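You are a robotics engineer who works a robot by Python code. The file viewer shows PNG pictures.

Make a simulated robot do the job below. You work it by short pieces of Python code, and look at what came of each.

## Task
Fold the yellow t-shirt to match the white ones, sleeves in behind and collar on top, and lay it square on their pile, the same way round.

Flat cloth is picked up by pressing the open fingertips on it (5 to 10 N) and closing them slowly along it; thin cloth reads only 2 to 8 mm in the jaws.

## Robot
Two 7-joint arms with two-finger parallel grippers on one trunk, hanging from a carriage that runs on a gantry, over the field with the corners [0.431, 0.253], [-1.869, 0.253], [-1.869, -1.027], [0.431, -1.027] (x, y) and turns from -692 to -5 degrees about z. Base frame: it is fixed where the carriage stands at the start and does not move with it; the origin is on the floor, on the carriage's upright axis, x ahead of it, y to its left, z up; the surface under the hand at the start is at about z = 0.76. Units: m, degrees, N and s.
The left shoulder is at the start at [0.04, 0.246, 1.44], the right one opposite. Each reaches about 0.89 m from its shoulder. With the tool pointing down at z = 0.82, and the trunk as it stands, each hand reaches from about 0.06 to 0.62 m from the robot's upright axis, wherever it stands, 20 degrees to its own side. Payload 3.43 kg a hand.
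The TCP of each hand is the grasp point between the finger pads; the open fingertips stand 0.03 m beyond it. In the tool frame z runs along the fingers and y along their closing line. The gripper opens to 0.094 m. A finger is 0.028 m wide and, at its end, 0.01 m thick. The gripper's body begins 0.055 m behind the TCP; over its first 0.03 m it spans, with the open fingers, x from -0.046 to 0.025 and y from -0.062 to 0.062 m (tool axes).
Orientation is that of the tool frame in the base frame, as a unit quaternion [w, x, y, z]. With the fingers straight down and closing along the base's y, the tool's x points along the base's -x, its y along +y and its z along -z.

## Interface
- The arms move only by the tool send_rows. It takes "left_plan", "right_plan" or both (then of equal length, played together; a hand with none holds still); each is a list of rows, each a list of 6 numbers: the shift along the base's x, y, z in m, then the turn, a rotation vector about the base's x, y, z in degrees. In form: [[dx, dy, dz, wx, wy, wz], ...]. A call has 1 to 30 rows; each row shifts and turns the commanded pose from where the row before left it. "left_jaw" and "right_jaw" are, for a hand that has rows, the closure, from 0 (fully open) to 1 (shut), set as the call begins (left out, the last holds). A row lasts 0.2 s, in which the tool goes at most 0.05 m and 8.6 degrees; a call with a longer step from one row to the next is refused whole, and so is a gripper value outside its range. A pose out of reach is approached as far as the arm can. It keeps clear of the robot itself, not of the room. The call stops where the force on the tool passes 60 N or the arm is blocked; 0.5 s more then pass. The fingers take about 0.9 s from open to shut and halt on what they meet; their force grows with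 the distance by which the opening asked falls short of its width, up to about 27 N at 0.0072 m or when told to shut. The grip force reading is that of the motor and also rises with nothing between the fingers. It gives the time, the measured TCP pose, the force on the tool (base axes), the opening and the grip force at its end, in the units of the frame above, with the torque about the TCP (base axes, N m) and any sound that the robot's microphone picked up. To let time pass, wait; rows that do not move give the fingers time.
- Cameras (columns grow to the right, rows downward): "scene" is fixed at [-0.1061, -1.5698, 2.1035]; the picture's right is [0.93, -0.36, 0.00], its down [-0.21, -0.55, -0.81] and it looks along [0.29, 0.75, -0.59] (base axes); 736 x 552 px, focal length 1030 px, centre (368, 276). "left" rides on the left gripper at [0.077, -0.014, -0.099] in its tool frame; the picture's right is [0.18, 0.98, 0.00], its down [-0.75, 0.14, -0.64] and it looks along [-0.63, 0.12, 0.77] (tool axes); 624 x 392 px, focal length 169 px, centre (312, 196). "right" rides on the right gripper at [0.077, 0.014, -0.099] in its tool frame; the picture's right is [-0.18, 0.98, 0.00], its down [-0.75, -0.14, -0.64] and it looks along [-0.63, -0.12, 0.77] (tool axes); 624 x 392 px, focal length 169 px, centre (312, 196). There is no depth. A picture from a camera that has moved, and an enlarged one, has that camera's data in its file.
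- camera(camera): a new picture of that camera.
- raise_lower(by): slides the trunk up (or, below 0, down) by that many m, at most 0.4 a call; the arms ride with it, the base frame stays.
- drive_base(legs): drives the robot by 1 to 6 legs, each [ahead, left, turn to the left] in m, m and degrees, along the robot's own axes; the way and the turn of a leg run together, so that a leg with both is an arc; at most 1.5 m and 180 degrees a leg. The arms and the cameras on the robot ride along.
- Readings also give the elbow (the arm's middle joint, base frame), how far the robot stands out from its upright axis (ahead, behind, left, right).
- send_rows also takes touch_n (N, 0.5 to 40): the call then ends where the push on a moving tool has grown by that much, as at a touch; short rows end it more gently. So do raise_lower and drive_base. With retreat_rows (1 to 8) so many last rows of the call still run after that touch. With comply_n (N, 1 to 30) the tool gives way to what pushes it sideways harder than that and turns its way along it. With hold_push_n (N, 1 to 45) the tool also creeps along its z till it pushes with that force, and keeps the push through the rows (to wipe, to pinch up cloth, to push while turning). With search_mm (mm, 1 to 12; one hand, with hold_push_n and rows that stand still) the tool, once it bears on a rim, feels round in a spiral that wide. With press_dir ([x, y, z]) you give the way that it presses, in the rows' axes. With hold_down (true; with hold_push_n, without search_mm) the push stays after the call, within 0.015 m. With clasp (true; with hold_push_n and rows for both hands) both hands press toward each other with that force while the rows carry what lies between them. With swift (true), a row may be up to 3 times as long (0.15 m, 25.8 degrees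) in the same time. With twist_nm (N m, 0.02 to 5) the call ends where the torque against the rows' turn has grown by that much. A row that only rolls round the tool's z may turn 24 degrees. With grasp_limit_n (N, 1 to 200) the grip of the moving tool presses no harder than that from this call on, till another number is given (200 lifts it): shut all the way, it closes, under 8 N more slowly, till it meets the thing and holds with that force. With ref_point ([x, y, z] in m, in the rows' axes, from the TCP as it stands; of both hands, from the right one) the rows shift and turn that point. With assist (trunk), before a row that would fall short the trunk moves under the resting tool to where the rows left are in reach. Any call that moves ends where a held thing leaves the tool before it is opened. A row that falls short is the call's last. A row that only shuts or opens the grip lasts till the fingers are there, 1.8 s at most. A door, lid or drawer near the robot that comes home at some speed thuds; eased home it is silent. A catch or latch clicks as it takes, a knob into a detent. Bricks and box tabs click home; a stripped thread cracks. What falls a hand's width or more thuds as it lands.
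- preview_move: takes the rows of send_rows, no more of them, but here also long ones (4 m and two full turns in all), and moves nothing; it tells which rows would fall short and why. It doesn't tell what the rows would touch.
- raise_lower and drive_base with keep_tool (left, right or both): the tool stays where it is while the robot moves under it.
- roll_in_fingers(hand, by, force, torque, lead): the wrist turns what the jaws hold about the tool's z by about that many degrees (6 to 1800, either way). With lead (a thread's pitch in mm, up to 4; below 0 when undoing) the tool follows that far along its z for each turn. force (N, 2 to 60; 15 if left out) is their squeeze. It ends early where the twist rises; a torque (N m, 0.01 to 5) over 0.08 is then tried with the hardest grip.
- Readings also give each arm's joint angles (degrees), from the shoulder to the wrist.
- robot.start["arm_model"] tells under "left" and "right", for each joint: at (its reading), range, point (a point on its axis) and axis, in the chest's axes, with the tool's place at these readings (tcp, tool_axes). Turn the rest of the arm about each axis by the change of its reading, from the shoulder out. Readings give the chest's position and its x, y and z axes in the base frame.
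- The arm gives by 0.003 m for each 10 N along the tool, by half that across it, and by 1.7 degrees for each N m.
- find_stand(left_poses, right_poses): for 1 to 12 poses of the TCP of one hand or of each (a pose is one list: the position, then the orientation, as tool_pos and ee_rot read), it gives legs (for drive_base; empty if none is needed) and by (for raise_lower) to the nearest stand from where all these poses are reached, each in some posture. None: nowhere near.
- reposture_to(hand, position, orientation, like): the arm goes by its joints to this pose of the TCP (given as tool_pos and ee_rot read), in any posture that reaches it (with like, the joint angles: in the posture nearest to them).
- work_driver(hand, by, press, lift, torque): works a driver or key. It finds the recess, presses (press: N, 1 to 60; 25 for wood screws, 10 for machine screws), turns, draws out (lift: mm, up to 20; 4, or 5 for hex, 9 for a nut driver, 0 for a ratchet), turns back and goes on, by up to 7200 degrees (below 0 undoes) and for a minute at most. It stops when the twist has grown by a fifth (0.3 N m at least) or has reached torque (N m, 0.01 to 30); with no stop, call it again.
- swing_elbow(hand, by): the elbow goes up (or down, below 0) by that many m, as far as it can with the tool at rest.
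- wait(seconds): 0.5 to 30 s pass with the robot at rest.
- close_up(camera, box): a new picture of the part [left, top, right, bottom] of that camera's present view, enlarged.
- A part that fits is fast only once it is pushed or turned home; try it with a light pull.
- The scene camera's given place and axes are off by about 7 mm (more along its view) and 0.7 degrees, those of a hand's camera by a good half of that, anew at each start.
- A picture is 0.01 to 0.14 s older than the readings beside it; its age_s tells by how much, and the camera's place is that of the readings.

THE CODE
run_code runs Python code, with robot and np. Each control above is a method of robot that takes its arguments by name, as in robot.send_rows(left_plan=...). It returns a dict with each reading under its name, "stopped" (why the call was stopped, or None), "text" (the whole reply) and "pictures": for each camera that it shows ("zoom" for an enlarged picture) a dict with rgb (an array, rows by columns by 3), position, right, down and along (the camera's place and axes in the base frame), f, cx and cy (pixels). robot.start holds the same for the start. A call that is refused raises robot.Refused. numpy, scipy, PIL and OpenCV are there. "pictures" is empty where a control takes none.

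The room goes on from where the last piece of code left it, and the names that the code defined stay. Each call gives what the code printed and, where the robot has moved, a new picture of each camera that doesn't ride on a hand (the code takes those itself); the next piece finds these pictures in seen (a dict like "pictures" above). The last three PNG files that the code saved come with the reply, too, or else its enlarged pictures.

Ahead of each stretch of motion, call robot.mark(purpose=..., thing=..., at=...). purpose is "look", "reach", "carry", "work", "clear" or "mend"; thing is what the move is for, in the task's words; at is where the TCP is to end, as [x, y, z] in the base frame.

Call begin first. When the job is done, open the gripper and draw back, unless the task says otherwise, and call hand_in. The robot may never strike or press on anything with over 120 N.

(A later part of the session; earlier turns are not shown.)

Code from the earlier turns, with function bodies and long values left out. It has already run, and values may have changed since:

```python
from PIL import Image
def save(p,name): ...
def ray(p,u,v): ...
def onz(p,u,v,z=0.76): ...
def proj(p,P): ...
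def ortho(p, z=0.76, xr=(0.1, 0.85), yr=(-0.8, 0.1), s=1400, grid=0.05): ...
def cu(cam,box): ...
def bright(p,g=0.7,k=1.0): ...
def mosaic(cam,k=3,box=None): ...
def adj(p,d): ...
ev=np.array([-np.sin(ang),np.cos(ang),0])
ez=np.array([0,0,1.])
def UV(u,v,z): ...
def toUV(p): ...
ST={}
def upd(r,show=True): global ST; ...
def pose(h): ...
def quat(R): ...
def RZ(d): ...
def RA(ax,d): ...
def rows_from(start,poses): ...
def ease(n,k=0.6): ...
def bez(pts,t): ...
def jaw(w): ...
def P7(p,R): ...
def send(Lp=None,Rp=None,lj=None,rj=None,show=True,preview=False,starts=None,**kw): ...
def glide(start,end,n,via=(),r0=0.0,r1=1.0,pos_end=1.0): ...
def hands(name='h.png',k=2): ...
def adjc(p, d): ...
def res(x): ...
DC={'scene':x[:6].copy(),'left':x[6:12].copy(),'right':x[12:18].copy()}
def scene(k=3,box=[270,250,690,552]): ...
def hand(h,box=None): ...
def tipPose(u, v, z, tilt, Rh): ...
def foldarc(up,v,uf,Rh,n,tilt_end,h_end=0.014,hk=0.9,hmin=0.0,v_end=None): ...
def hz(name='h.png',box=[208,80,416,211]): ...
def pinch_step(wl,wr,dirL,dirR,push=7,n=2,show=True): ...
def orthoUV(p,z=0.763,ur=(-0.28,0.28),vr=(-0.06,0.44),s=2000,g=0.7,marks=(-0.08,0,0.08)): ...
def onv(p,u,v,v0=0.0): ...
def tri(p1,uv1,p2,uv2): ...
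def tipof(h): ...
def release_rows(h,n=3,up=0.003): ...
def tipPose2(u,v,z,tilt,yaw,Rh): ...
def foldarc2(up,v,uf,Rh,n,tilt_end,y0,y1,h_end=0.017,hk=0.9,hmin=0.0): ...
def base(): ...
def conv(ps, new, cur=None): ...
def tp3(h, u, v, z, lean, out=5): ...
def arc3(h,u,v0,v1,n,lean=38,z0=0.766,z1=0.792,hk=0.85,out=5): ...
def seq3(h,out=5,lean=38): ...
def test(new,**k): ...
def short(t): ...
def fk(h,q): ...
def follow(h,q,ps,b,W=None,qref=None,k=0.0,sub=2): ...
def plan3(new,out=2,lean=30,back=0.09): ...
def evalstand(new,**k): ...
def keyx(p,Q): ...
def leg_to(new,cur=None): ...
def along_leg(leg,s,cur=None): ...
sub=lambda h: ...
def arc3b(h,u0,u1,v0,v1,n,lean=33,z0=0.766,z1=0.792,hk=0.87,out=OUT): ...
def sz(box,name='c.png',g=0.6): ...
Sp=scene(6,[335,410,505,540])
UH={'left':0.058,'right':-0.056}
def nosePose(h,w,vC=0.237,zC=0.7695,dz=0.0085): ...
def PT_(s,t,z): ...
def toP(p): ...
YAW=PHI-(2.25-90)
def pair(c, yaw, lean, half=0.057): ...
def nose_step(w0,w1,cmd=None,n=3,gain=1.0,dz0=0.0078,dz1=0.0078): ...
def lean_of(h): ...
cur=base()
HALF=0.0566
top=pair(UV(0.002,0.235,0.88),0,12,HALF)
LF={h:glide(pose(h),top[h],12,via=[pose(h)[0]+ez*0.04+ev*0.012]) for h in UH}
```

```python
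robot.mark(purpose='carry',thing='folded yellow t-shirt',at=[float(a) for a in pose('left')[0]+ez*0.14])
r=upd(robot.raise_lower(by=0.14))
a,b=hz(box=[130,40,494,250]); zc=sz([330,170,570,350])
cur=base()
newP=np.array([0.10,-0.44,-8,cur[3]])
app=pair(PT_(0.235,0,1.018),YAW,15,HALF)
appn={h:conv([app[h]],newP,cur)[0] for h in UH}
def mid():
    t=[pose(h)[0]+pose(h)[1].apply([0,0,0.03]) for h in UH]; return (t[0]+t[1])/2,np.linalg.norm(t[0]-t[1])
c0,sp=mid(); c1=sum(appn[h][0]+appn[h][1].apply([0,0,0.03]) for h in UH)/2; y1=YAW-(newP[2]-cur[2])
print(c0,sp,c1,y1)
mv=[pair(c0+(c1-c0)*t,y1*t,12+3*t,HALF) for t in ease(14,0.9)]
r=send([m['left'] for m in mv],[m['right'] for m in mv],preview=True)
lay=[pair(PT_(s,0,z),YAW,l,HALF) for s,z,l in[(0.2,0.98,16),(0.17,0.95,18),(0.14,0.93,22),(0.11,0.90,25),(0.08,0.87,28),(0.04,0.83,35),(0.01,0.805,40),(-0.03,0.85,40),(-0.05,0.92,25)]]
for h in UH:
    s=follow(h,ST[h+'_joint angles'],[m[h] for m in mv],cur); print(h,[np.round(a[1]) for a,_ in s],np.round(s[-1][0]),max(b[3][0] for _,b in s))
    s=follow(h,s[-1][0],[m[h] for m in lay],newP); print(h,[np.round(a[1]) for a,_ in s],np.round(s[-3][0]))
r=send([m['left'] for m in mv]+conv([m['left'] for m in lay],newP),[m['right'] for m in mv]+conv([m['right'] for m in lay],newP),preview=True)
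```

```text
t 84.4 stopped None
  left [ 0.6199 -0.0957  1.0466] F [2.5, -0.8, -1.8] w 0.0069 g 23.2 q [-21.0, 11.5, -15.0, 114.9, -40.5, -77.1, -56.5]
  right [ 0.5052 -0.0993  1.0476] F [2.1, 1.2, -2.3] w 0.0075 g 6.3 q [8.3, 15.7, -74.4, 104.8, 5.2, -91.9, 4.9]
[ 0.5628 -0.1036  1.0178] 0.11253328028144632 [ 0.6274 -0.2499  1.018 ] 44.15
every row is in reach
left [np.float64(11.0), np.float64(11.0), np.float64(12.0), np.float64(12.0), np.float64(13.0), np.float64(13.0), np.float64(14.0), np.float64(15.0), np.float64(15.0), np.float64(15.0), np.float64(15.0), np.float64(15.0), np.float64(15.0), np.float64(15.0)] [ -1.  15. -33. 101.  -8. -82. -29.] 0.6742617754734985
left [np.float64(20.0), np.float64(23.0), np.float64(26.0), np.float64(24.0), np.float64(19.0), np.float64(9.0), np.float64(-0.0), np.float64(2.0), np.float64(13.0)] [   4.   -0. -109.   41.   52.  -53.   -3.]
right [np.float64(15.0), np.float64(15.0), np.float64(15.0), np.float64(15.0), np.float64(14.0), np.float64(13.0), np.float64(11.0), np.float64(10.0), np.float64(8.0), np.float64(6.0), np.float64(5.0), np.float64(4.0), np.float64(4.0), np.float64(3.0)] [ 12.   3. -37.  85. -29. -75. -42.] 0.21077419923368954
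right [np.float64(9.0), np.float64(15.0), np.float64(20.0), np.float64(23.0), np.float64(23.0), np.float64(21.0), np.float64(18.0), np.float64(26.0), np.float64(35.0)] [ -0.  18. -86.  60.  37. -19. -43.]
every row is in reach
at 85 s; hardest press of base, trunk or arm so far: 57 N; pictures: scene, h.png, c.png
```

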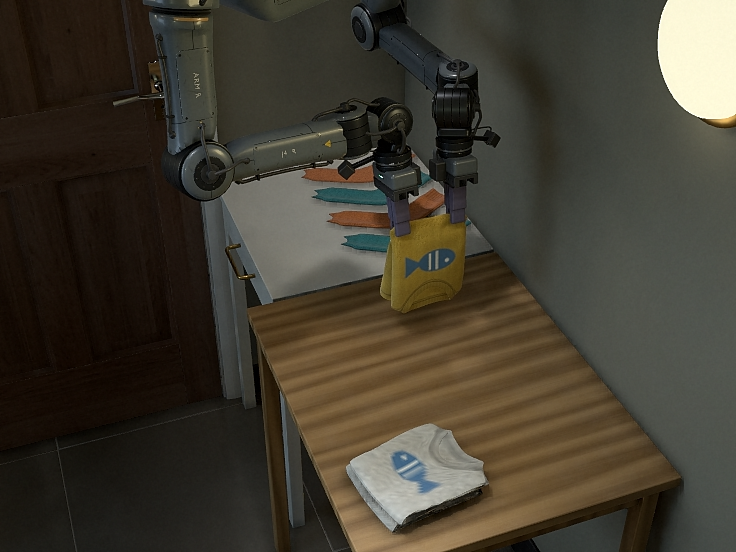

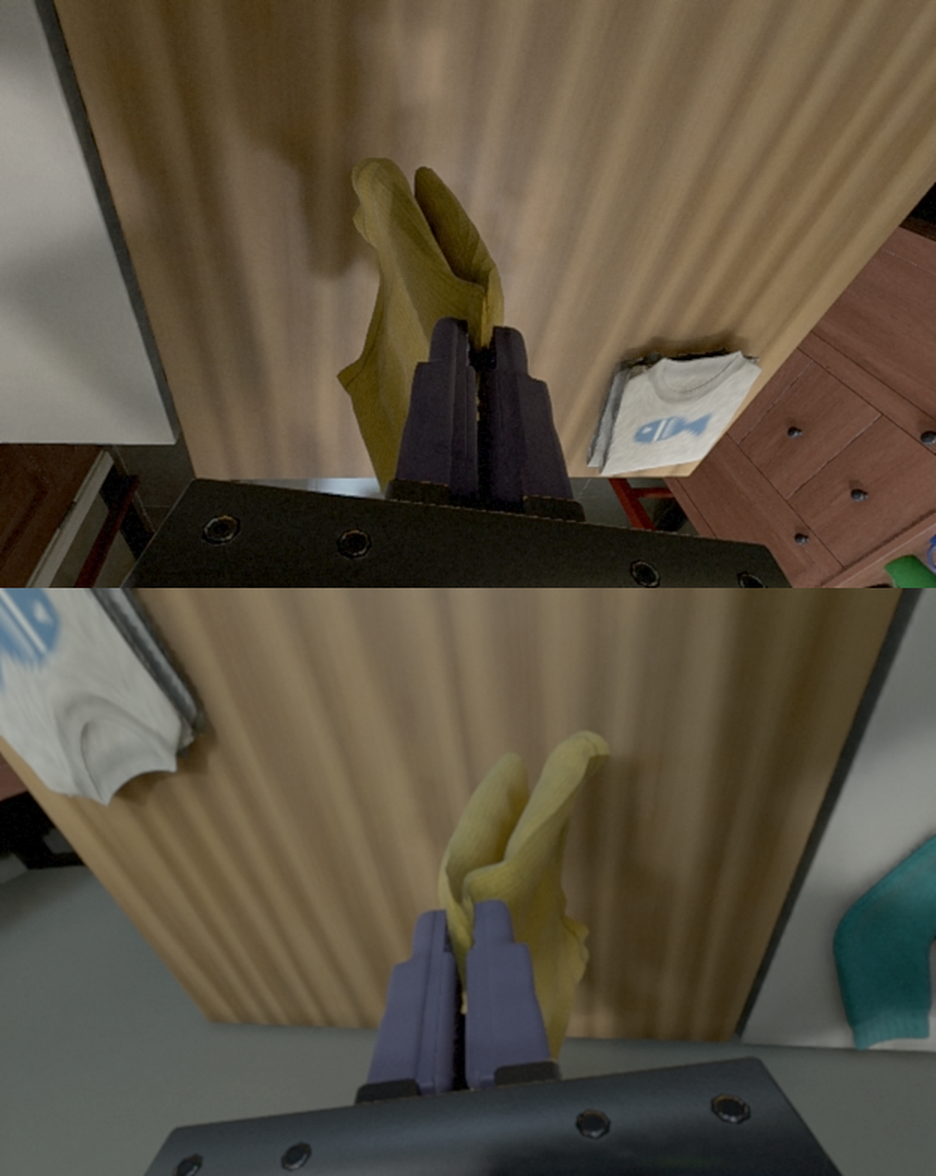

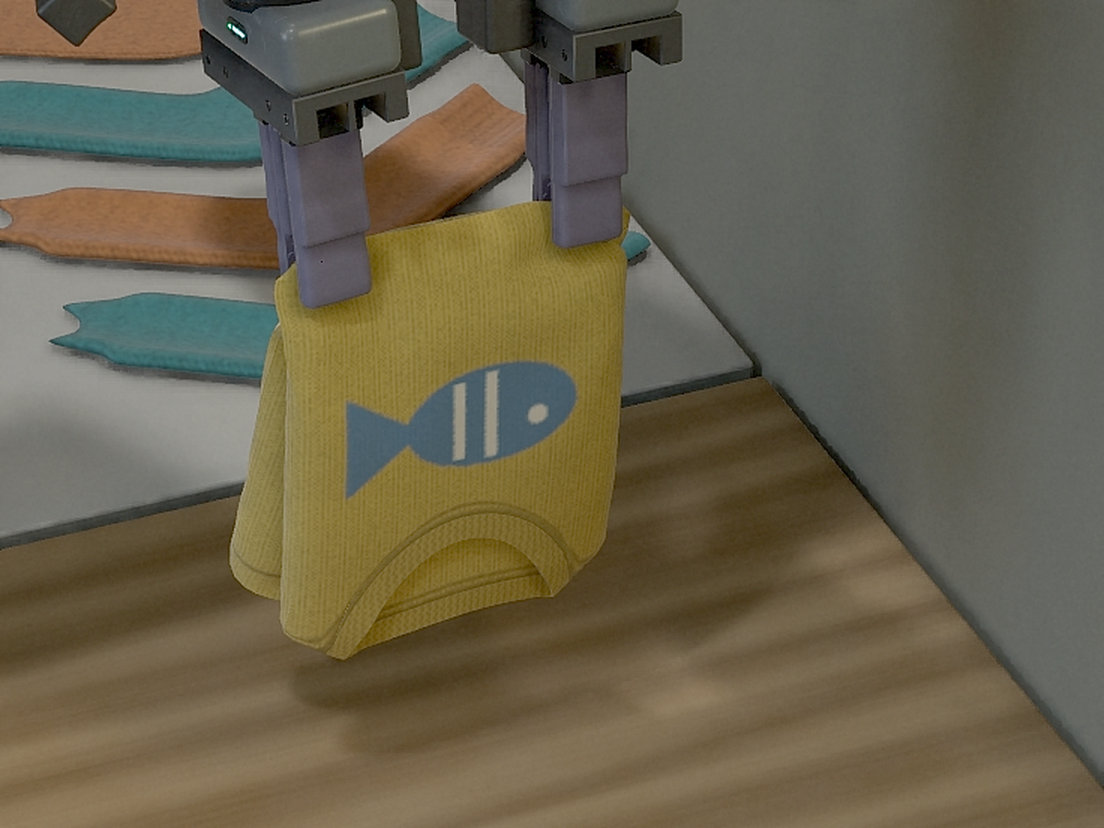

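```python
sh=tri(zc,(283/1.5,630/1.5),b,(513/1.5,(755-588)/1.5)); print('near shoulder',sh,'far',tri(zc,(603/1.5,550/1.5),a,(422/1.5,168/1.5)))
print('hem near',tri(zc,(235/1.5,575/1.5),b,(598/1.5,(736-588)/1.5)))
for uv in[(343,659),(553,597),(277,283),(625,210),(450,222)]: print(onv(zc,uv[0]/1.5,uv[1]/1.5,sh[0][1]),onv(zc,uv[0]/1.5,uv[1]/1.5,0.238))
print(tipof('left'),tipof('right'))
```

```text
near shoulder (array([-0.0721,  0.233 ,  0.8507]), np.float64(0.0019109723315592106)) far (array([0.0775, 0.234 , 0.8482]), np.float64(0.003073329162064165))
hem near (array([-0.0736,  0.281 ,  0.8462]), np.float64(0.0017117581928852812))
[-0.0446  0.233   0.826 ] [-0.0423  0.238   0.8216]
[0.0555 0.233  0.8293] [0.0582 0.238  0.8249]
[-0.0782  0.233   1.0296] [-0.0759  0.238   1.0259]
[0.0783 0.233  1.0245] [0.0811 0.238  1.0208]
[-0.0019  0.233   1.0393] [0.0006 0.238  1.0355]
[0.0579 0.2358 1.0173] [-0.0547  0.2367  1.0183]
at 85 s; hardest press of base, trunk or arm so far: 57 N; pictures: none, as the robot has not moved
```

```python
def laypath(n=26,s0=0.27,z0=1.018,sE=0.009,zE=0.804,t0=0.0,yaw=None,l0=15,l1=40):
    yaw=YAW if yaw is None else yaw
    # dense guide: sink to 0.957, glide in, then down at about 40 degrees
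    pts=[bez([(s0,z0),(s0-0.005,0.965),(s0-0.03,0.958),(0.205,0.955)],t) for t in np.linspace(0,1,40)]
    pts+=[bez([(0.205,0.955),(0.17,0.951),(0.12,0.885),(0.05,0.825),(sE,zE)],t) for t in np.linspace(0,1,80)[1:]]
    pts=np.array(pts); d=np.r_[0,np.cumsum(np.linalg.norm(np.diff(pts,axis=0),axis=1))]; o=[]
    for t in ease(n,0.5):
        s,z=[np.interp(t*d[-1],d,pts[:,i]) for i in(0,1)]
        o.append(pair(PT_(s,t0,z),yaw,l0+(l1-l0)*np.clip((t-0.3)/0.7,0,1),HALF))
    return o
for newP in [(0.10,-0.44,-8),(0.09,-0.47,-8),(0.10,-0.49,-8),(0.12,-0.48,-8)]:
    newP=np.array(newP+(cur[3],))
    app=pair(PT_(0.27,0,1.018),YAW,15,HALF); appn={h:conv([app[h]],newP,cur)[0] for h in UH}
    c1=sum(appn[h][0]+appn[h][1].apply([0,0,0.03]) for h in UH)/2; y1=YAW-(newP[2]-cur[2])
    mv=[pair(c0+(c1-c0)*t,y1*t,12+3*t,HALF) for t in ease(16,0.9)]; lay=laypath()
    leg=leg_to(newP)
    print(newP,c1,'xmax %.3f'%max(keyx(*conv([app['left']],newP,along_leg(leg,s))[0]) for s in np.linspace(0,1,9)))
    for h in UH:
        s=follow(h,ST[h+'_joint angles'],[m[h] for m in mv],cur); e=max(b_[3][0] for _,b_ in s)
        s=follow(h,s[-1][0],[m[h] for m in lay],newP); Q=np.array([a_ for a_,_ in s]); print('  ',h,round(e,3),np.round(Q.min(0)),np.round(Q.max(0)))
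    r=send([m['left'] for m in mv[1::2]]+conv([m['left'] for m in lay[1::2]],newP),[m['right'] for m in mv[1::2]]+conv([m['right'] for m in lay[1::2]],newP),preview=True)
```

```text
[ 0.1    -0.44   -8.      1.5805] [ 0.6527 -0.2741  1.018 ] xmax 0.760
   left 0.67 [  -0.   -1. -102.   39.  -10.  -80.  -32.] [  8.  24. -29.  95.  54. -47.  -9.]
   right 0.239 [ -2.   1. -83.  60. -28. -72. -46.] [ 18.  22. -37.  84.  36. -17. -41.]
every row is in reach
[ 0.09   -0.47   -8.      1.5805] [ 0.6829 -0.2646  1.018 ] xmax 0.790
   left 0.667 [ -3.   3. -92.  44. -13. -79. -35.] [  3.  26. -23.  96.  57. -39. -18.]
   right 0.263 [  2.  -2. -89.  56. -26. -71. -42.] [ 21.  18. -41.  80.  37. -21. -38.]
every row is in reach
[ 0.1    -0.49   -8.      1.5805] [ 0.6932 -0.2447  1.018 ] xmax 0.800
   left 0.663 [ -6.   6. -87.  47. -14. -79. -36.] [ -0.  28. -20.  99.  58. -35. -22.]
   right 0.268 [  4.  -3. -96.  54. -25. -72. -40.] [ 21.  16. -44.  80.  40. -24. -36.]
every row is in reach
[ 0.12   -0.48   -8.      1.5805] [ 0.6734 -0.2344  1.018 ] xmax 0.780
   left 0.665 [ -6.   4. -94.  44. -12. -79. -34.] [  2.  28. -23. 101.  59. -39. -18.]
   right 0.247 [  2.  -0. -97.  56. -26. -73. -39.] [ 18.  19. -44.  84.  42. -24. -36.]
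every row is in reach
at 85 s; hardest press of base, trunk or arm so far: 57 N; pictures: scene
```

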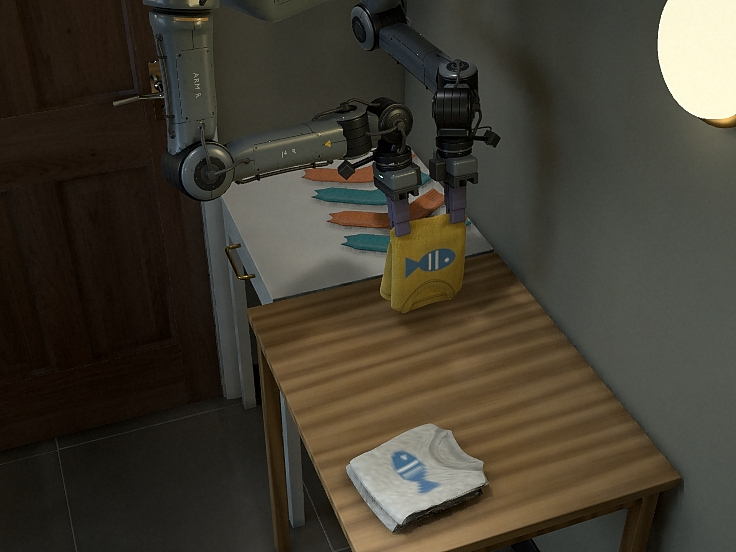

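```python
newP=np.array([0.11,-0.455,-8,cur[3]])
app=pair(PT_(0.27,0,1.018),YAW,15,HALF); appn={h:conv([app[h]],newP,cur)[0] for h in UH}
c1=sum(appn[h][0]+appn[h][1].apply([0,0,0.03]) for h in UH)/2; y1=YAW-(newP[2]-cur[2])
mv=[pair(c0+(c1-c0)*t,y1*t,12+3*t,HALF) for t in ease(16,0.9)]
t=send([m['left'] for m in mv],[m['right'] for m in mv],preview=True)['text']
if t.startswith('every'):
    robot.mark(purpose='carry',thing='folded yellow t-shirt to the pile',at=[float(a_) for a_ in app['left'][0]])
    r=send([m['left'] for m in mv],[m['right'] for m in mv])
    if r['stopped'] is None:
        r=upd(robot.drive_base(legs=[leg_to(newP)])); print(r['robot x, y, heading'],r['text'].split('\n')[-1])
print(toP(mid()[0]),mid()[1])
a,b=hands(); zc=sz([330,270,650,510])
```

```text
every row is in reach
t 89.2 stopped None
  left [ 0.6932 -0.2102  1.0479] F [0.3, 0.5, 0.1] w 0.0069 g 22.9 q [-0.5, 13.2, -26.9, 99.4, -11.7, -80.9, -31.6]
  right [ 0.6137 -0.2933  1.048 ] F [0.4, 1.3, -0.9] w 0.0075 g 6.8 q [16.5, 0.6, -38.9, 78.5, -28.5, -74.4, -40.7]
t 92.8 stopped None
  left [ 0.5588 -0.3704  1.0477] F [-0.3, -0.5, 1.2] w 0.0066 g 22.2 q [-0.6, 13.3, -26.9, 99.5, -11.7, -80.8, -31.5]
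  right [ 0.5793 -0.4834  1.0477] F [0.1, 1.3, -0.9] w 0.0075 g 6.2 q [16.5, 0.7, -39.0, 78.5, -28.5, -74.4, -40.7]
[0.1171, -0.4496, -7.7] cut short: leg 1
[0.2739 0.0032 1.0187] 0.11273972821404692
at 94 s; hardest press of base, trunk or arm so far: 57 N; pictures: scene, h.png, c.png
```

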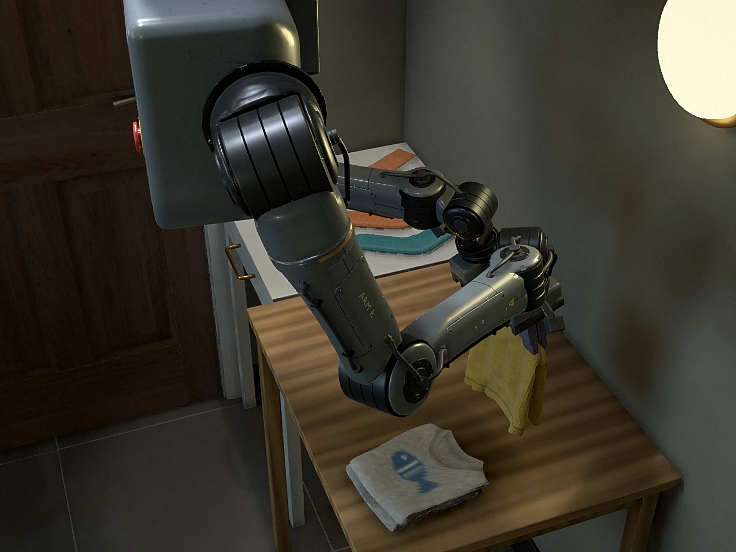

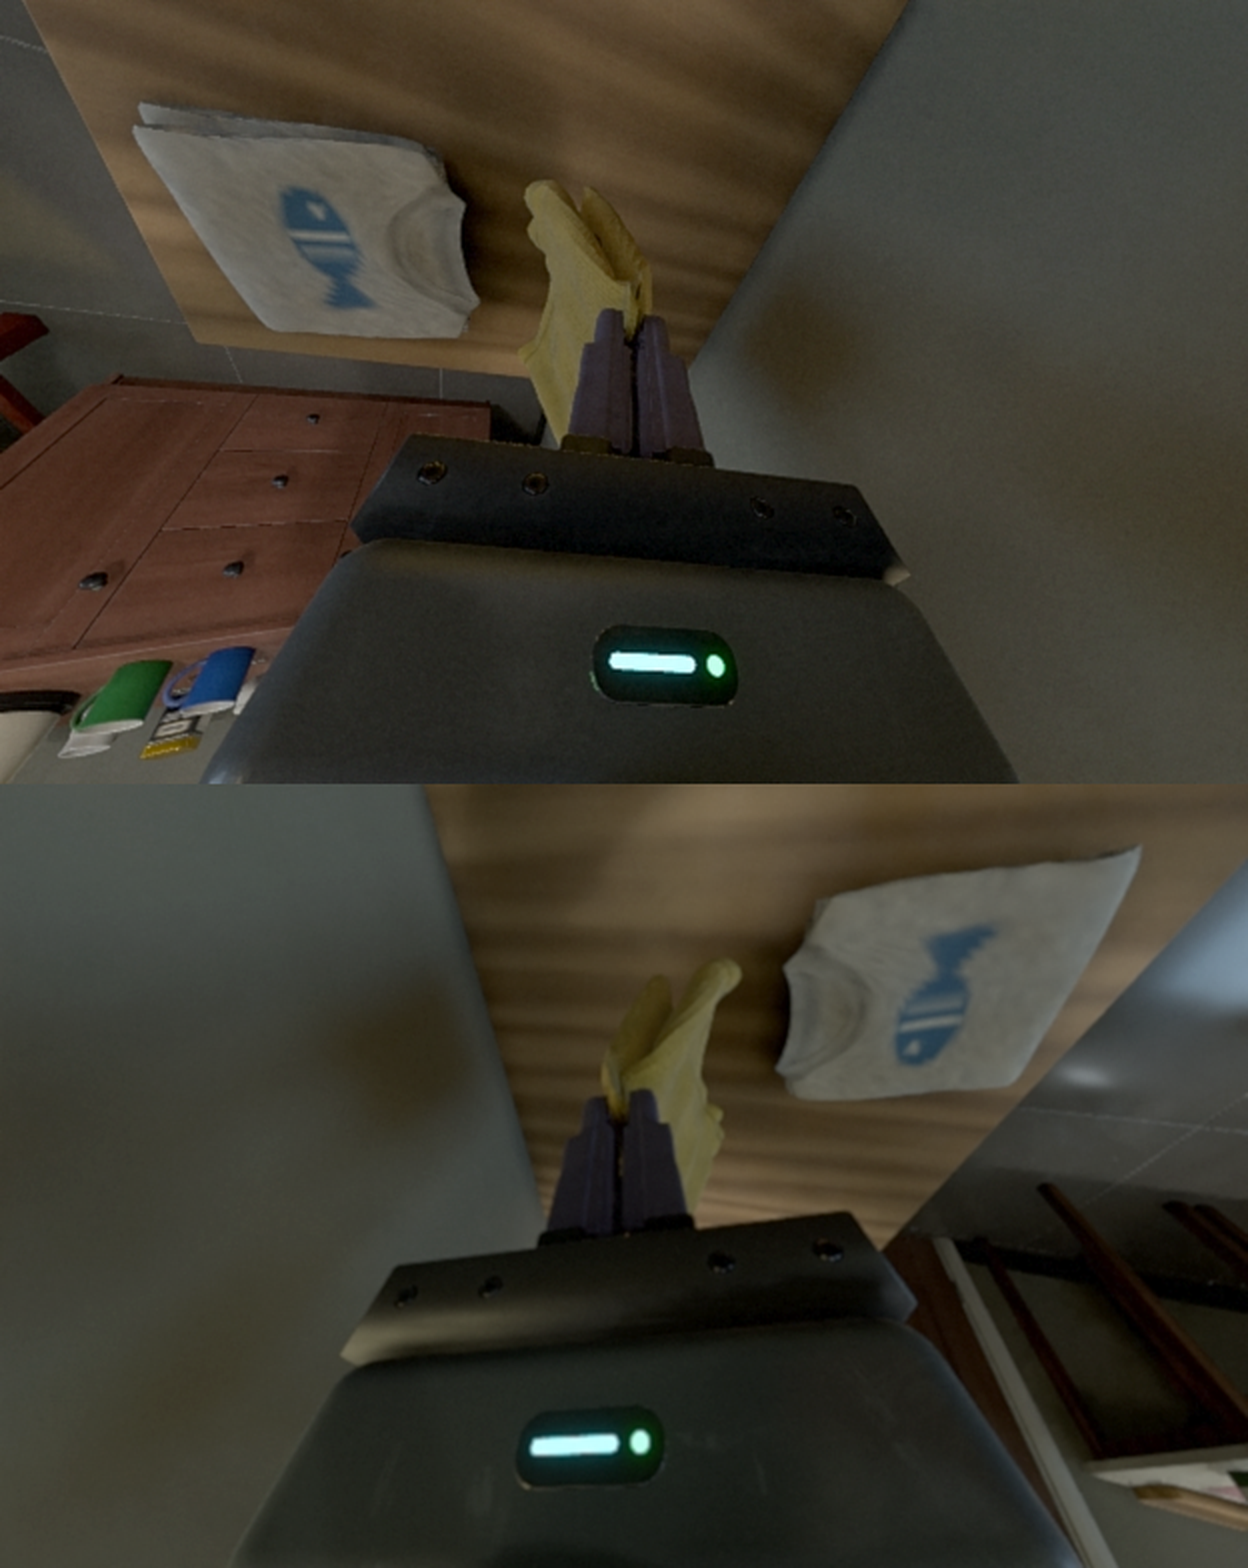

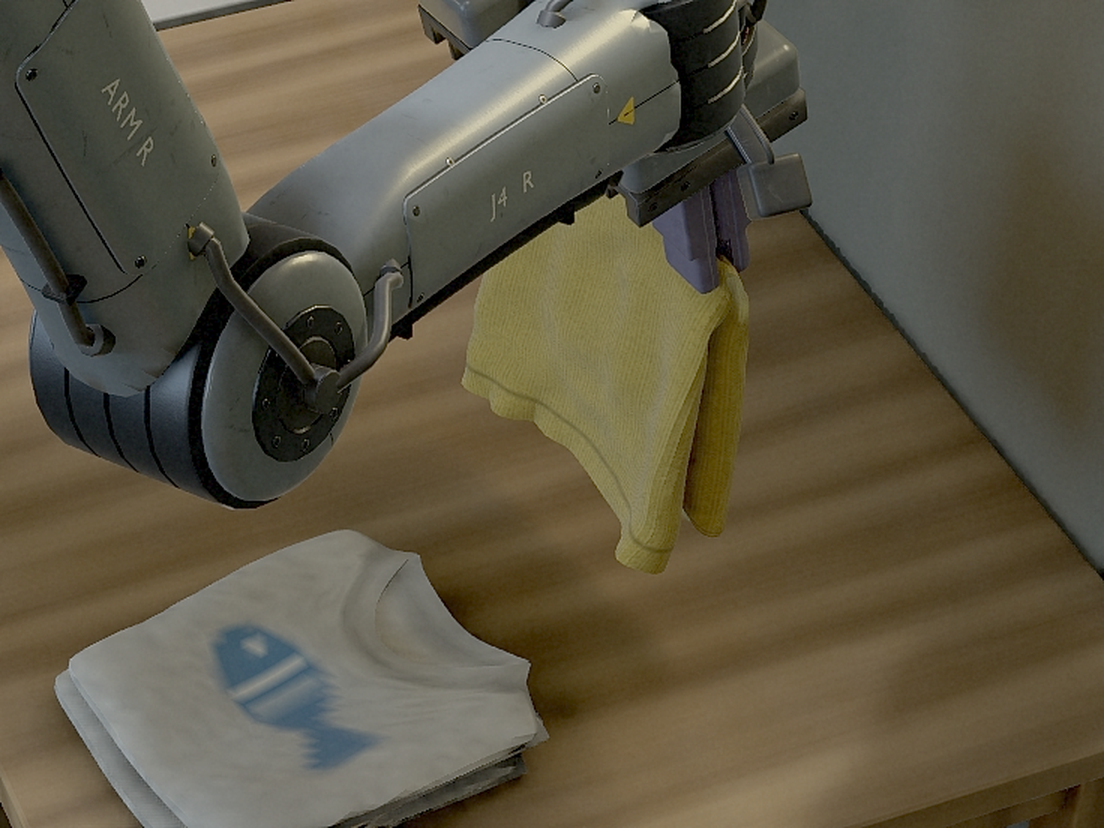

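```python
ML6=adjc(mosaic('left',5,[50,35,300,190]),DC['left']); MR6=adjc(mosaic('right',5,[335,20,585,175]),DC['right'])
bright(ML6,0.6).save('a.png'); bright(MR6,0.6).save('b.png')
```

```text
at 94 s; hardest press of base, trunk or arm so far: 57 N; pictures: a.png, b.png
```

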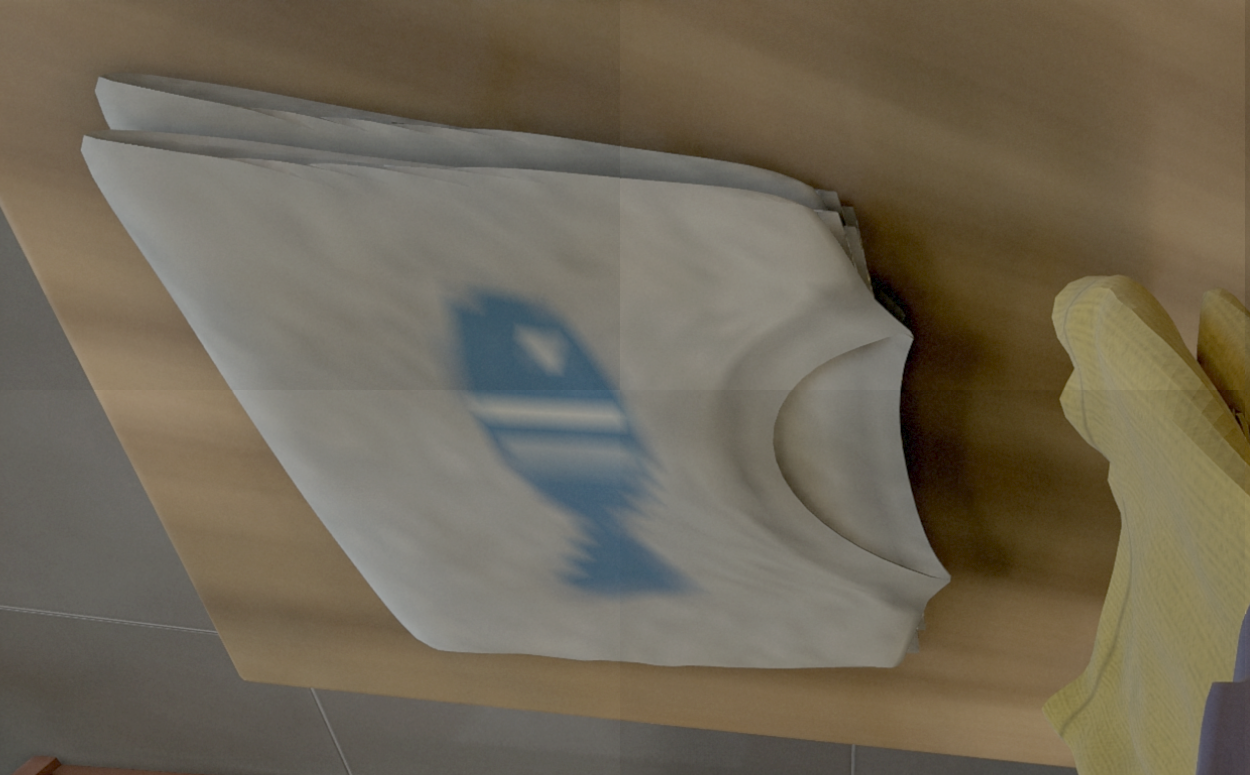

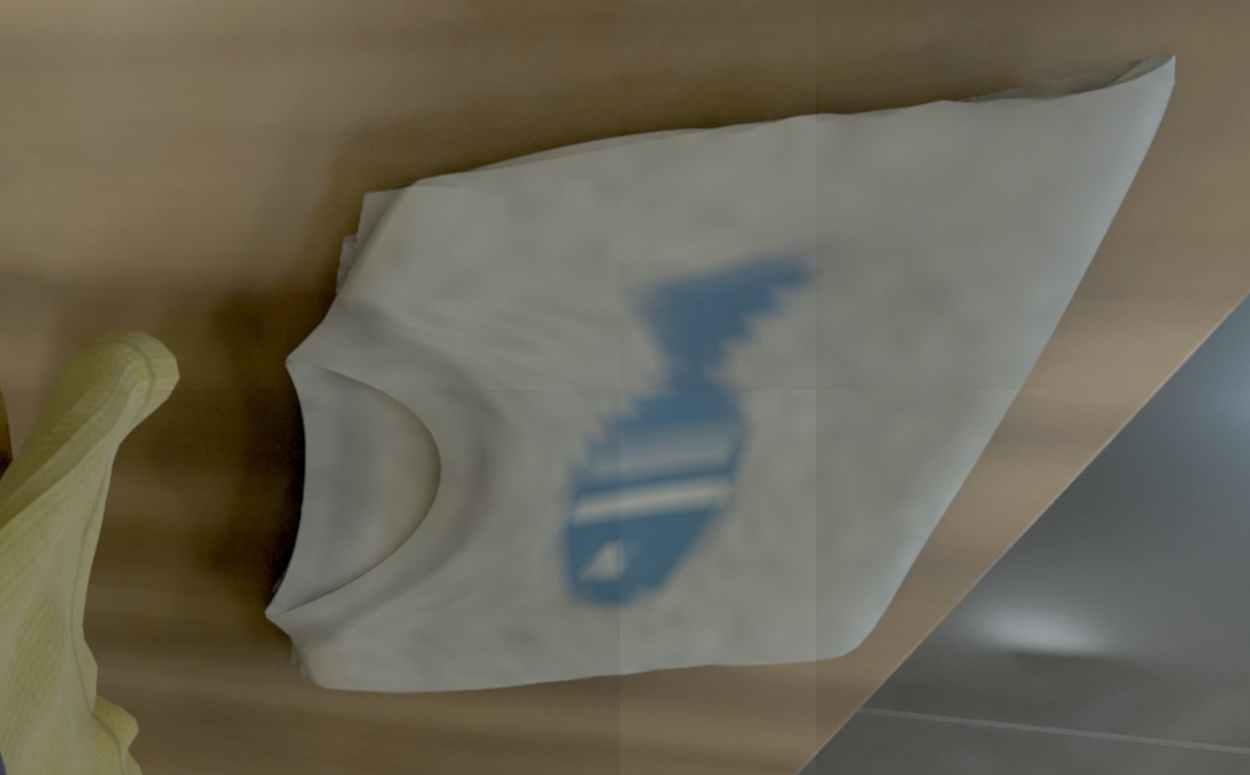

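```python
def triP(p1,uv1,p2,uv2):
    o1,d1=ray(p1,*uv1); o2,d2=ray(p2,*uv2)
    t=np.linalg.lstsq(np.stack([d1,-d2],1),o2-o1,rcond=None)[0]; A=o1+t[0]*d1;B=o2+t[1]*d2
    return toP((A+B)/2),round(float(np.linalg.norm(A-B)),4)
print('collar L',triP(ML6,(912,336),MR6,(266,614)),triP(ML6,(912,336),Sp,(699,125)))
print('collar R',triP(ML6,(950,579),MR6,(286,362)),triP(MR6,(286,362),Sp,(891,313)))
print('eye',triP(ML6,(542,348),MR6,(607,565)),triP(ML6,(542,348),Sp,(415,282)))
print('fold L top',triP(ML6,(84,136),Sp,(92,308)),'low',triP(ML6,(99,77),Sp,(67,340)))
print('fold R top',triP(MR6,(1175,56),Sp,(398,692)),'low',toP(onz(Sp,345,732,0.762)))
print('hem R',triP(MR6,(365,193),Sp,(925,446)),'shoulder R',triP(MR6,(415,182),Sp,(903,436)))
print('hem L',toP(onz(ML6,838,211,0.779)),'shoulder L',toP(onz(ML6,815,210,0.783)),'low hem L',toP(onz(ML6,836,191,0.762)),'low hem R',toP(onz(Sp,886,505,0.761)))
print('neck',triP(ML6,(775,440),MR6,(441,465)))
```

```text
collar L (array([0.1894, 0.0411, 0.7907]), 0.0) (array([0.1894, 0.0408, 0.7899]), 0.0002)
collar R (array([ 0.1922, -0.0502,  0.7932]), 0.0003) (array([ 0.1924, -0.0501,  0.792 ]), 0.0006)
eye (array([0.0814, 0.0275, 0.7961]), 0.0003) (array([0.0812, 0.0272, 0.7951]), 0.0001)
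fold L top (array([-0.0015,  0.068 ,  0.7926]), 0.0004) low (array([-0.0043,  0.0777,  0.7719]), 0.0005)
fold R top (array([ 0.0018, -0.0876,  0.7857]), 0.0019) low [-0.0068 -0.0764  0.762 ]
hem R (array([ 0.1748, -0.0911,  0.7855]), 0.0004) shoulder R (array([ 0.1642, -0.0932,  0.798 ]), 0.0011)
hem L [0.1708 0.0728 0.779 ] shoulder L [0.1648 0.0729 0.783 ] low hem L [0.1685 0.0752 0.762 ] low hem R [ 0.167  -0.0864  0.761 ]
neck (array([ 0.1349, -0.0048,  0.7747]), 0.0003)
at 94 s; hardest press of base, trunk or arm so far: 57 N; pictures: none, as the robot has not moved
```

```python
c=toP(mid()[0])
def laypath(n,c,sE=0.008,zE=0.812,t1=-0.007,yaw=YAW+0.3,l0=15,l1=40):
    s0,t0,z0=c
    pts=[bez([(s0,z0),(s0-0.005,0.968),(s0-0.03,0.960),(0.208,0.958)],t) for t in np.linspace(0,1,40)]
    pts+=[bez([(0.208,0.958),(0.172,0.955),(0.125,0.895),(0.05,0.832),(sE,zE)],t) for t in np.linspace(0,1,80)[1:]]
    pts=np.array(pts); d=np.r_[0,np.cumsum(np.linalg.norm(np.diff(pts,axis=0),axis=1))]; o=[]
    for t in ease(n,0.5):
        s,z=[np.interp(t*d[-1],d,pts[:,i]) for i in(0,1)]
        o.append(pair(PT_(s,t0+(t1-t0)*min(1,t/0.2),z),yaw,l0+(l1-l0)*np.clip((t-0.3)/0.7,0,1),HALF))
    return o
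lay=laypath(30,c); LL=[m['left'] for m in lay]; LR=[m['right'] for m in lay]
t=send(LL,LR,preview=True)['text']
for h in UH:
    Q=np.array([a_ for a_,_ in follow(h,ST[h+'_joint angles'],[m[h] for m in lay],base())]); print(h,np.round(Q.min(0)),np.round(Q.max(0)))
if t.startswith('every'):
    robot.mark(purpose='carry',thing='folded yellow t-shirt onto the pile',at=[float(a_) for a_ in LL[-1][0]])
    r=send(LL[:18],LR[:18]); print(toP(mid()[0]))
    a,b=hz(box=[130,40,494,250]); zc=sz([325,350,595,552])
```

```text
every row is in reach
left [  -1.    0. -108.   43.  -11.  -80.  -31.] [ 10.  25. -28.  98.  57. -52.  -8.]
right [ -1.   1. -88.  63. -28. -73. -45.] [ 17.  23. -39.  87.  39. -20. -38.]
t 97.8 stopped None
  left [ 0.397  -0.4111  0.9171] F [2.0, 0.9, 0.3] w 0.0066 g 22.1 q [10.1, 22.5, -88.1, 84.8, 36.9, -63.8, -17.5]
  right [ 0.4178 -0.5245  0.9168] F [0.9, 0.8, -1.2] w 0.0072 g 6.1 q [8.5, 23.0, -75.0, 84.4, 11.3, -47.7, -40.8]
[ 0.1132 -0.0075  0.8902]
at 98 s; hardest press of base, trunk or arm so far: 57 N; pictures: scene, h.png, c.png
```

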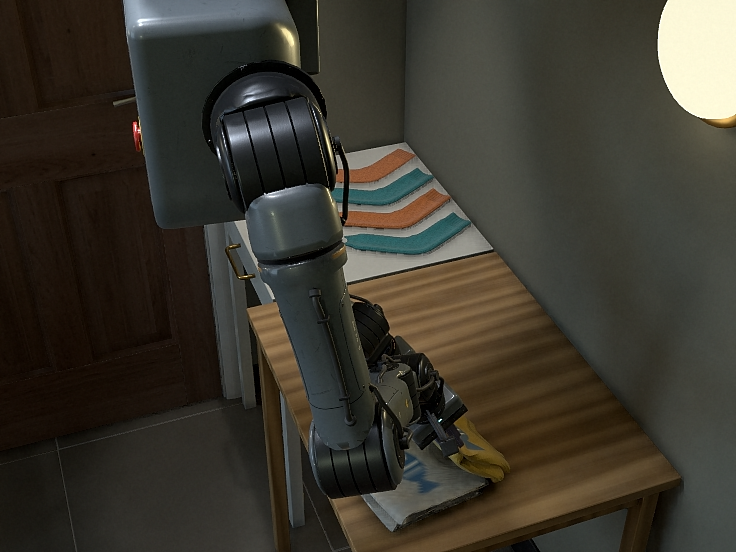

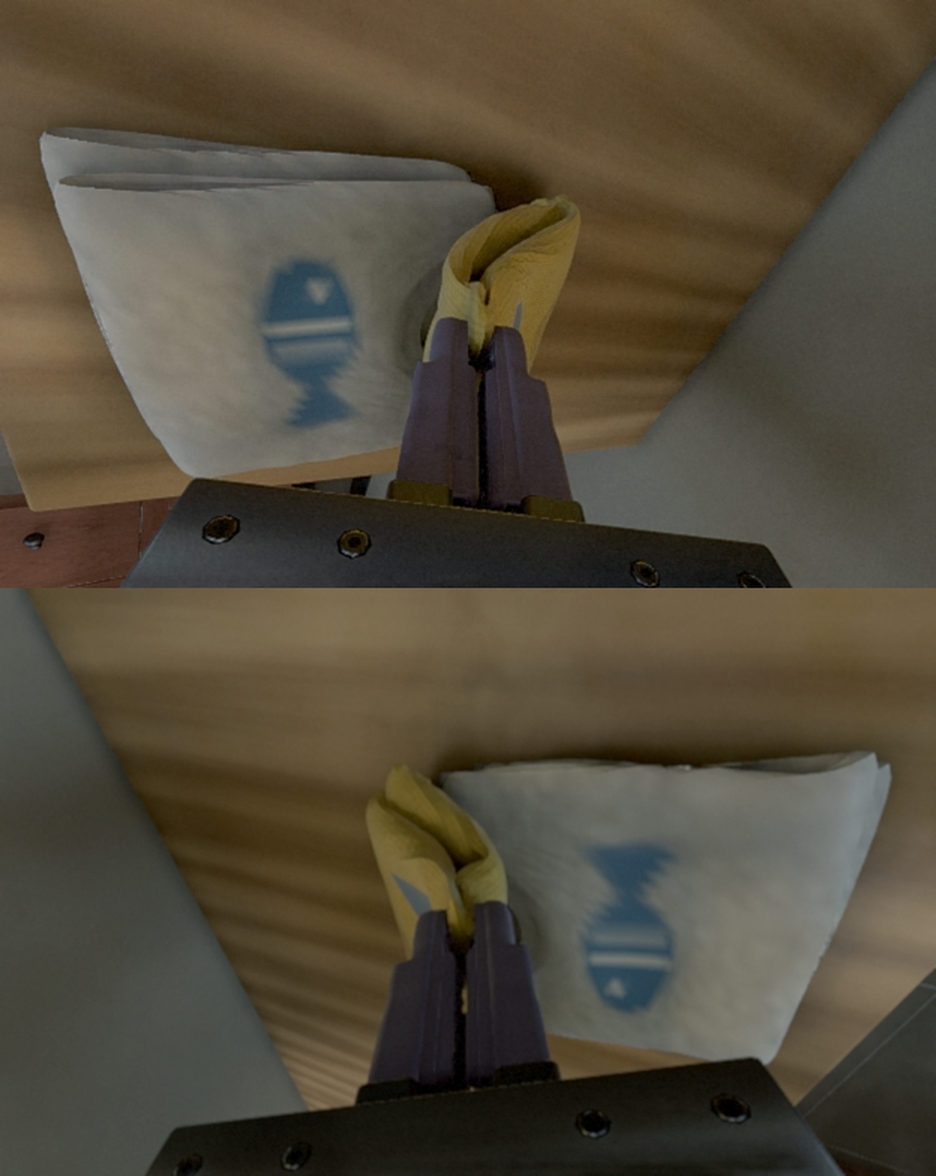

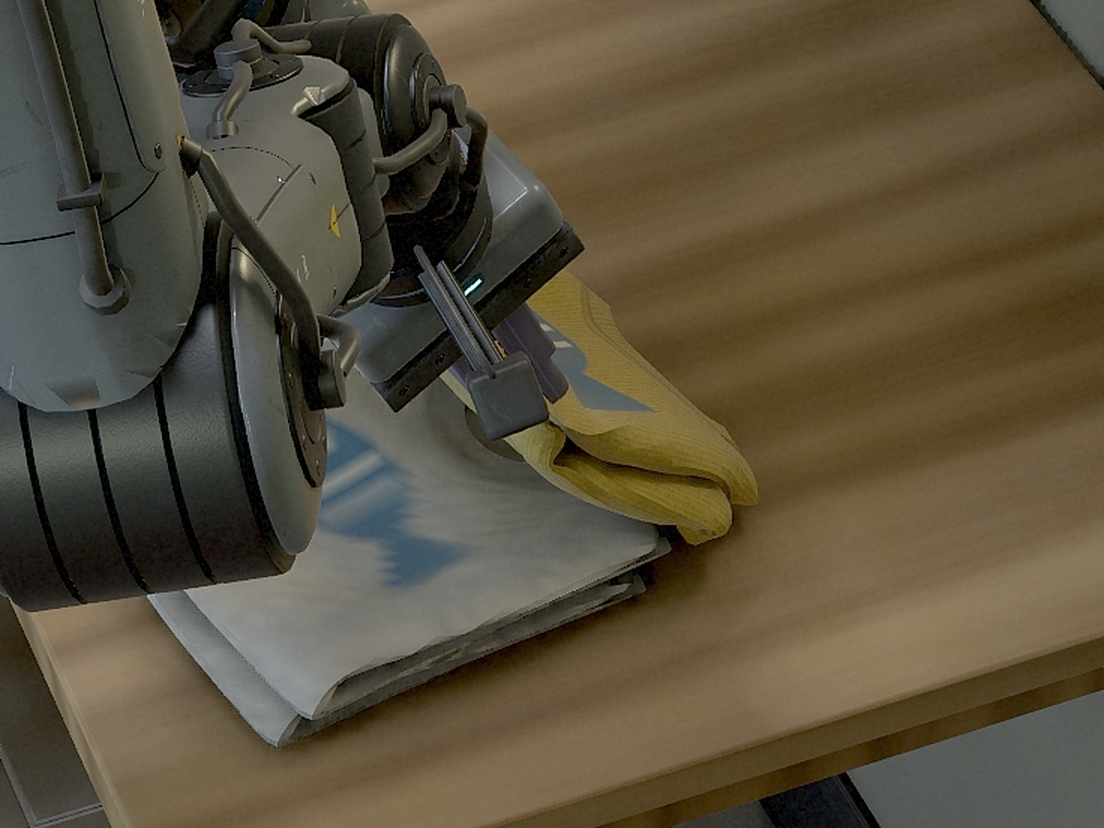

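```python
r=send(LL[18:],LR[18:]); print(toP(mid()[0]))
a,b=hz(box=[130,40,494,250]); zc=sz([325,380,555,552])
```

```text
t 101.0 stopped None
  left [ 0.2881 -0.4311  0.8355] F [3.3, 1.8, 1.4] w 0.0066 g 22.1 q [1.3, 0.7, -106.9, 43.5, 57.0, -51.0, -8.4]
  right [ 0.3096 -0.5438  0.8351] F [-0.4, 1.2, -0.9] w 0.0075 g 6.6 q [-0.7, 18.7, -88.5, 62.7, 39.3, -20.4, -42.8]
[ 0.0086 -0.007   0.8123]
at 101 s; hardest press of base, trunk or arm so far: 57 N; pictures: scene, h.png, c.png
```

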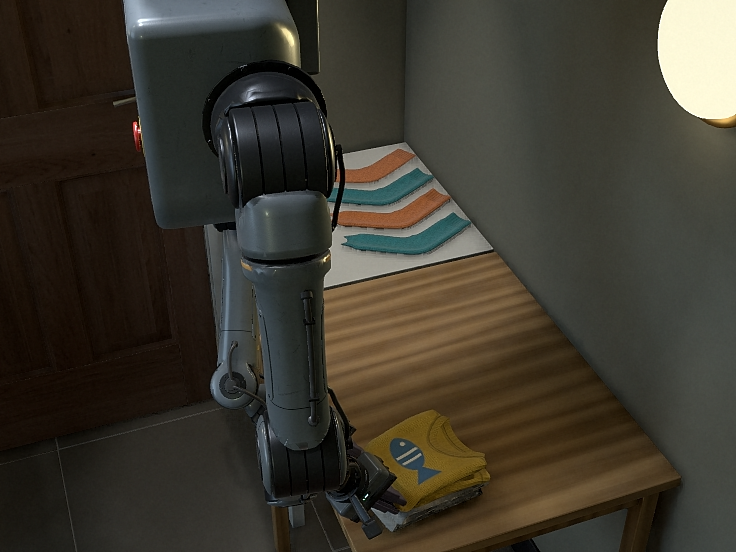

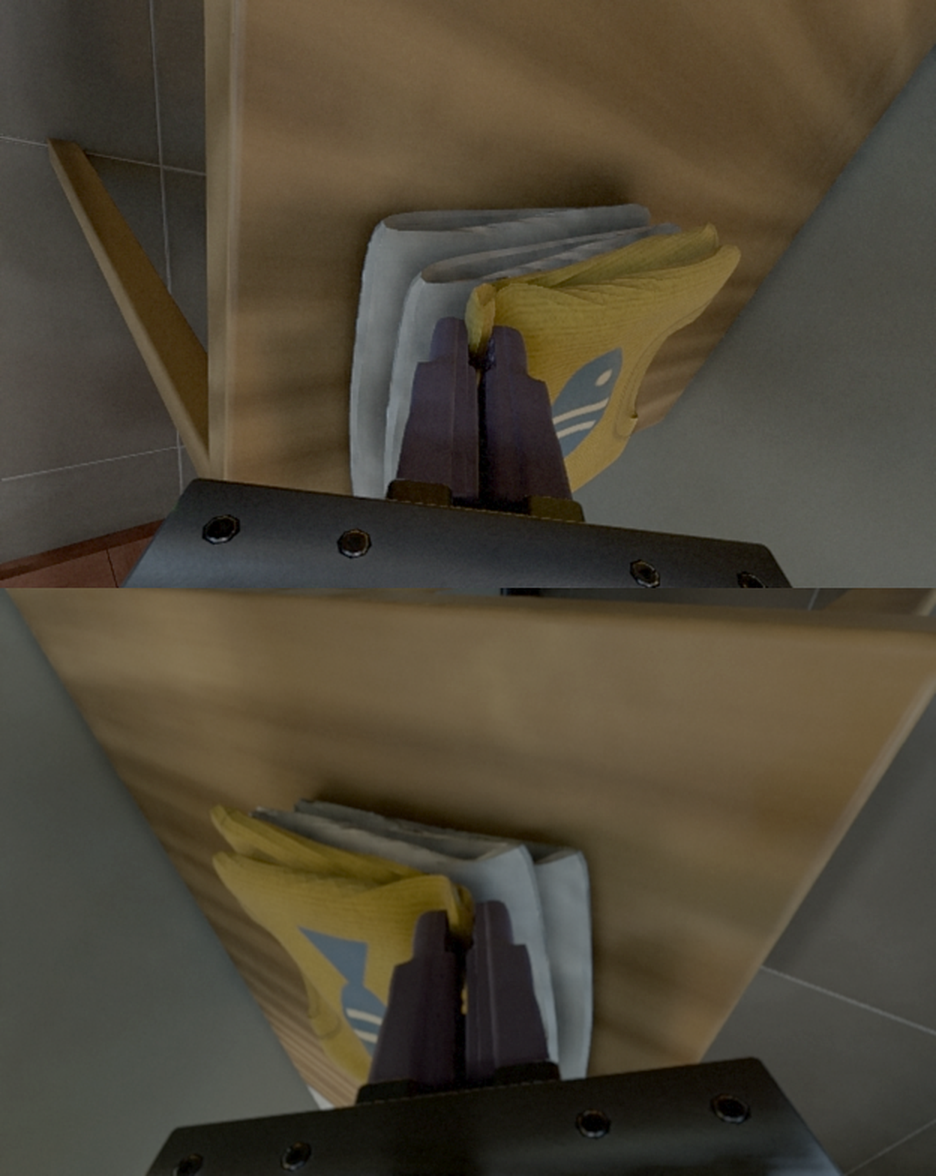

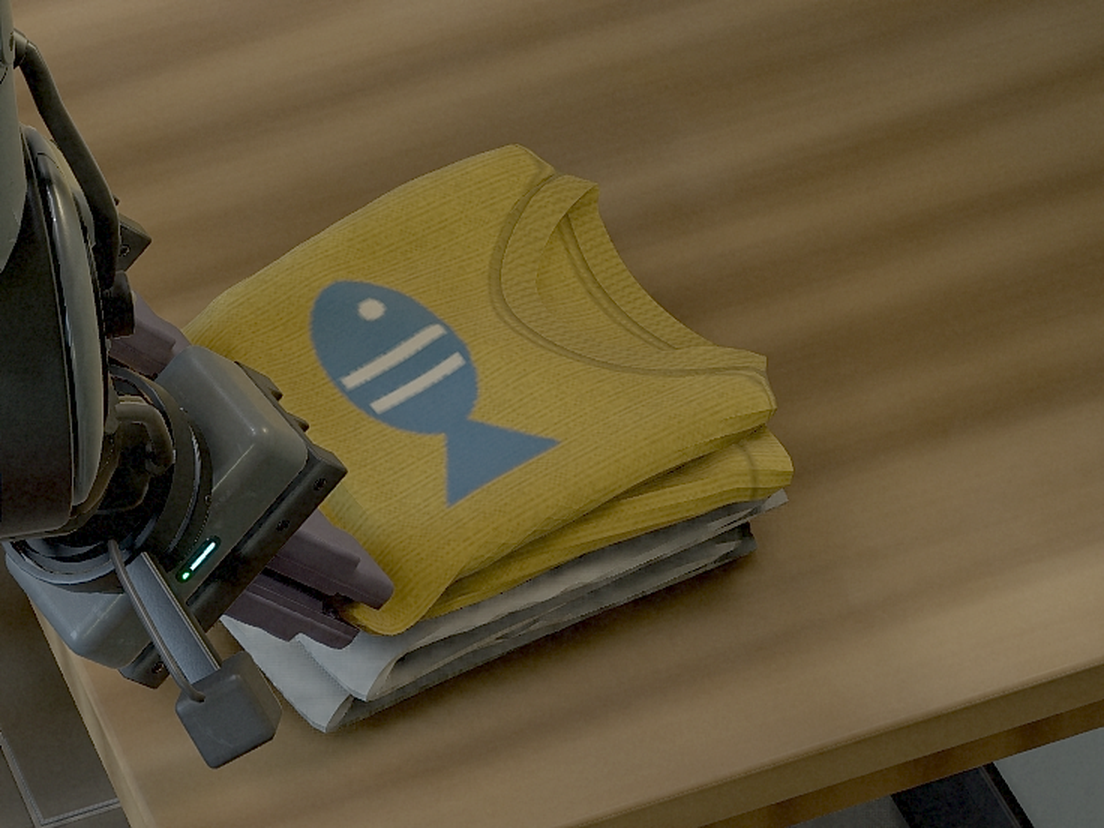

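```python
hl=lambda x,y:(x/1.5,y/1.5); hr=lambda x,y:(x/1.5,(y-588)/1.5); s_=lambda x,y:(x/1.5,y/1.5)
print('shoulder R',triP(b,hr(214,860),zc,s_(774,408)),'hem R',triP(b,hr(214,811),zc,s_(792,470)))
print('shoulder L',triP(a,hl(738,250),zc,s_(530,150)))
print('eye',triP(a,hl(603,378),zc,s_(370,309)))
print('fold R',triP(b,hr(450,877),zc,s_(398,633)))
print('tail',triP(b,hr(299,928),zc,s_(560,442)),triP(b,hr(367,942),zc,s_(448,506)))
print('white hem R',triP(b,hr(257,809),zc,s_(788,500)),'white fold R',triP(b,hr(524,845),zc,s_(366,700)))
for uv in[(598,185),(766,357)]: print('collar tip',[toP(onz(zc,*s_(*uv),z_)) for z_ in(0.805,0.815)])
Lz=hand('left',[280,110,460,240]); bright(Lz,0.6).resize((1248,784),Image.LANCZOS).save('a.png')
Rz=hand('right',[195,110,385,240]); bright(Rz,0.6).resize((1248,784),Image.LANCZOS).save('b.png')
```

```text
shoulder R (array([ 0.1759, -0.0768,  0.8211]), 0.002) hem R (array([ 0.1699, -0.0975,  0.811 ]), 0.0003)
shoulder L (array([0.1758, 0.0732, 0.8192]), 0.0004)
eye (array([0.0773, 0.0288, 0.8275]), 0.0003)
fold R (array([ 0.017 , -0.0841,  0.8058]), 0.0001)
tail (array([ 0.0999, -0.0566,  0.827 ]), 0.0008) (array([ 0.0528, -0.0593,  0.8237]), 0.0005)
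white hem R (array([ 0.1752, -0.0903,  0.7871]), 0.0013) white fold R (array([ 0.0034, -0.0862,  0.7822]), 0.0003)
collar tip [array([0.1955, 0.0566, 0.805 ]), array([0.1893, 0.0484, 0.815 ])]
collar tip [array([ 0.1974, -0.0454,  0.805 ]), array([ 0.1912, -0.0527,  0.815 ])]
at 101 s; hardest press of base, trunk or arm so far: 57 N; pictures: a.png, b.png
```

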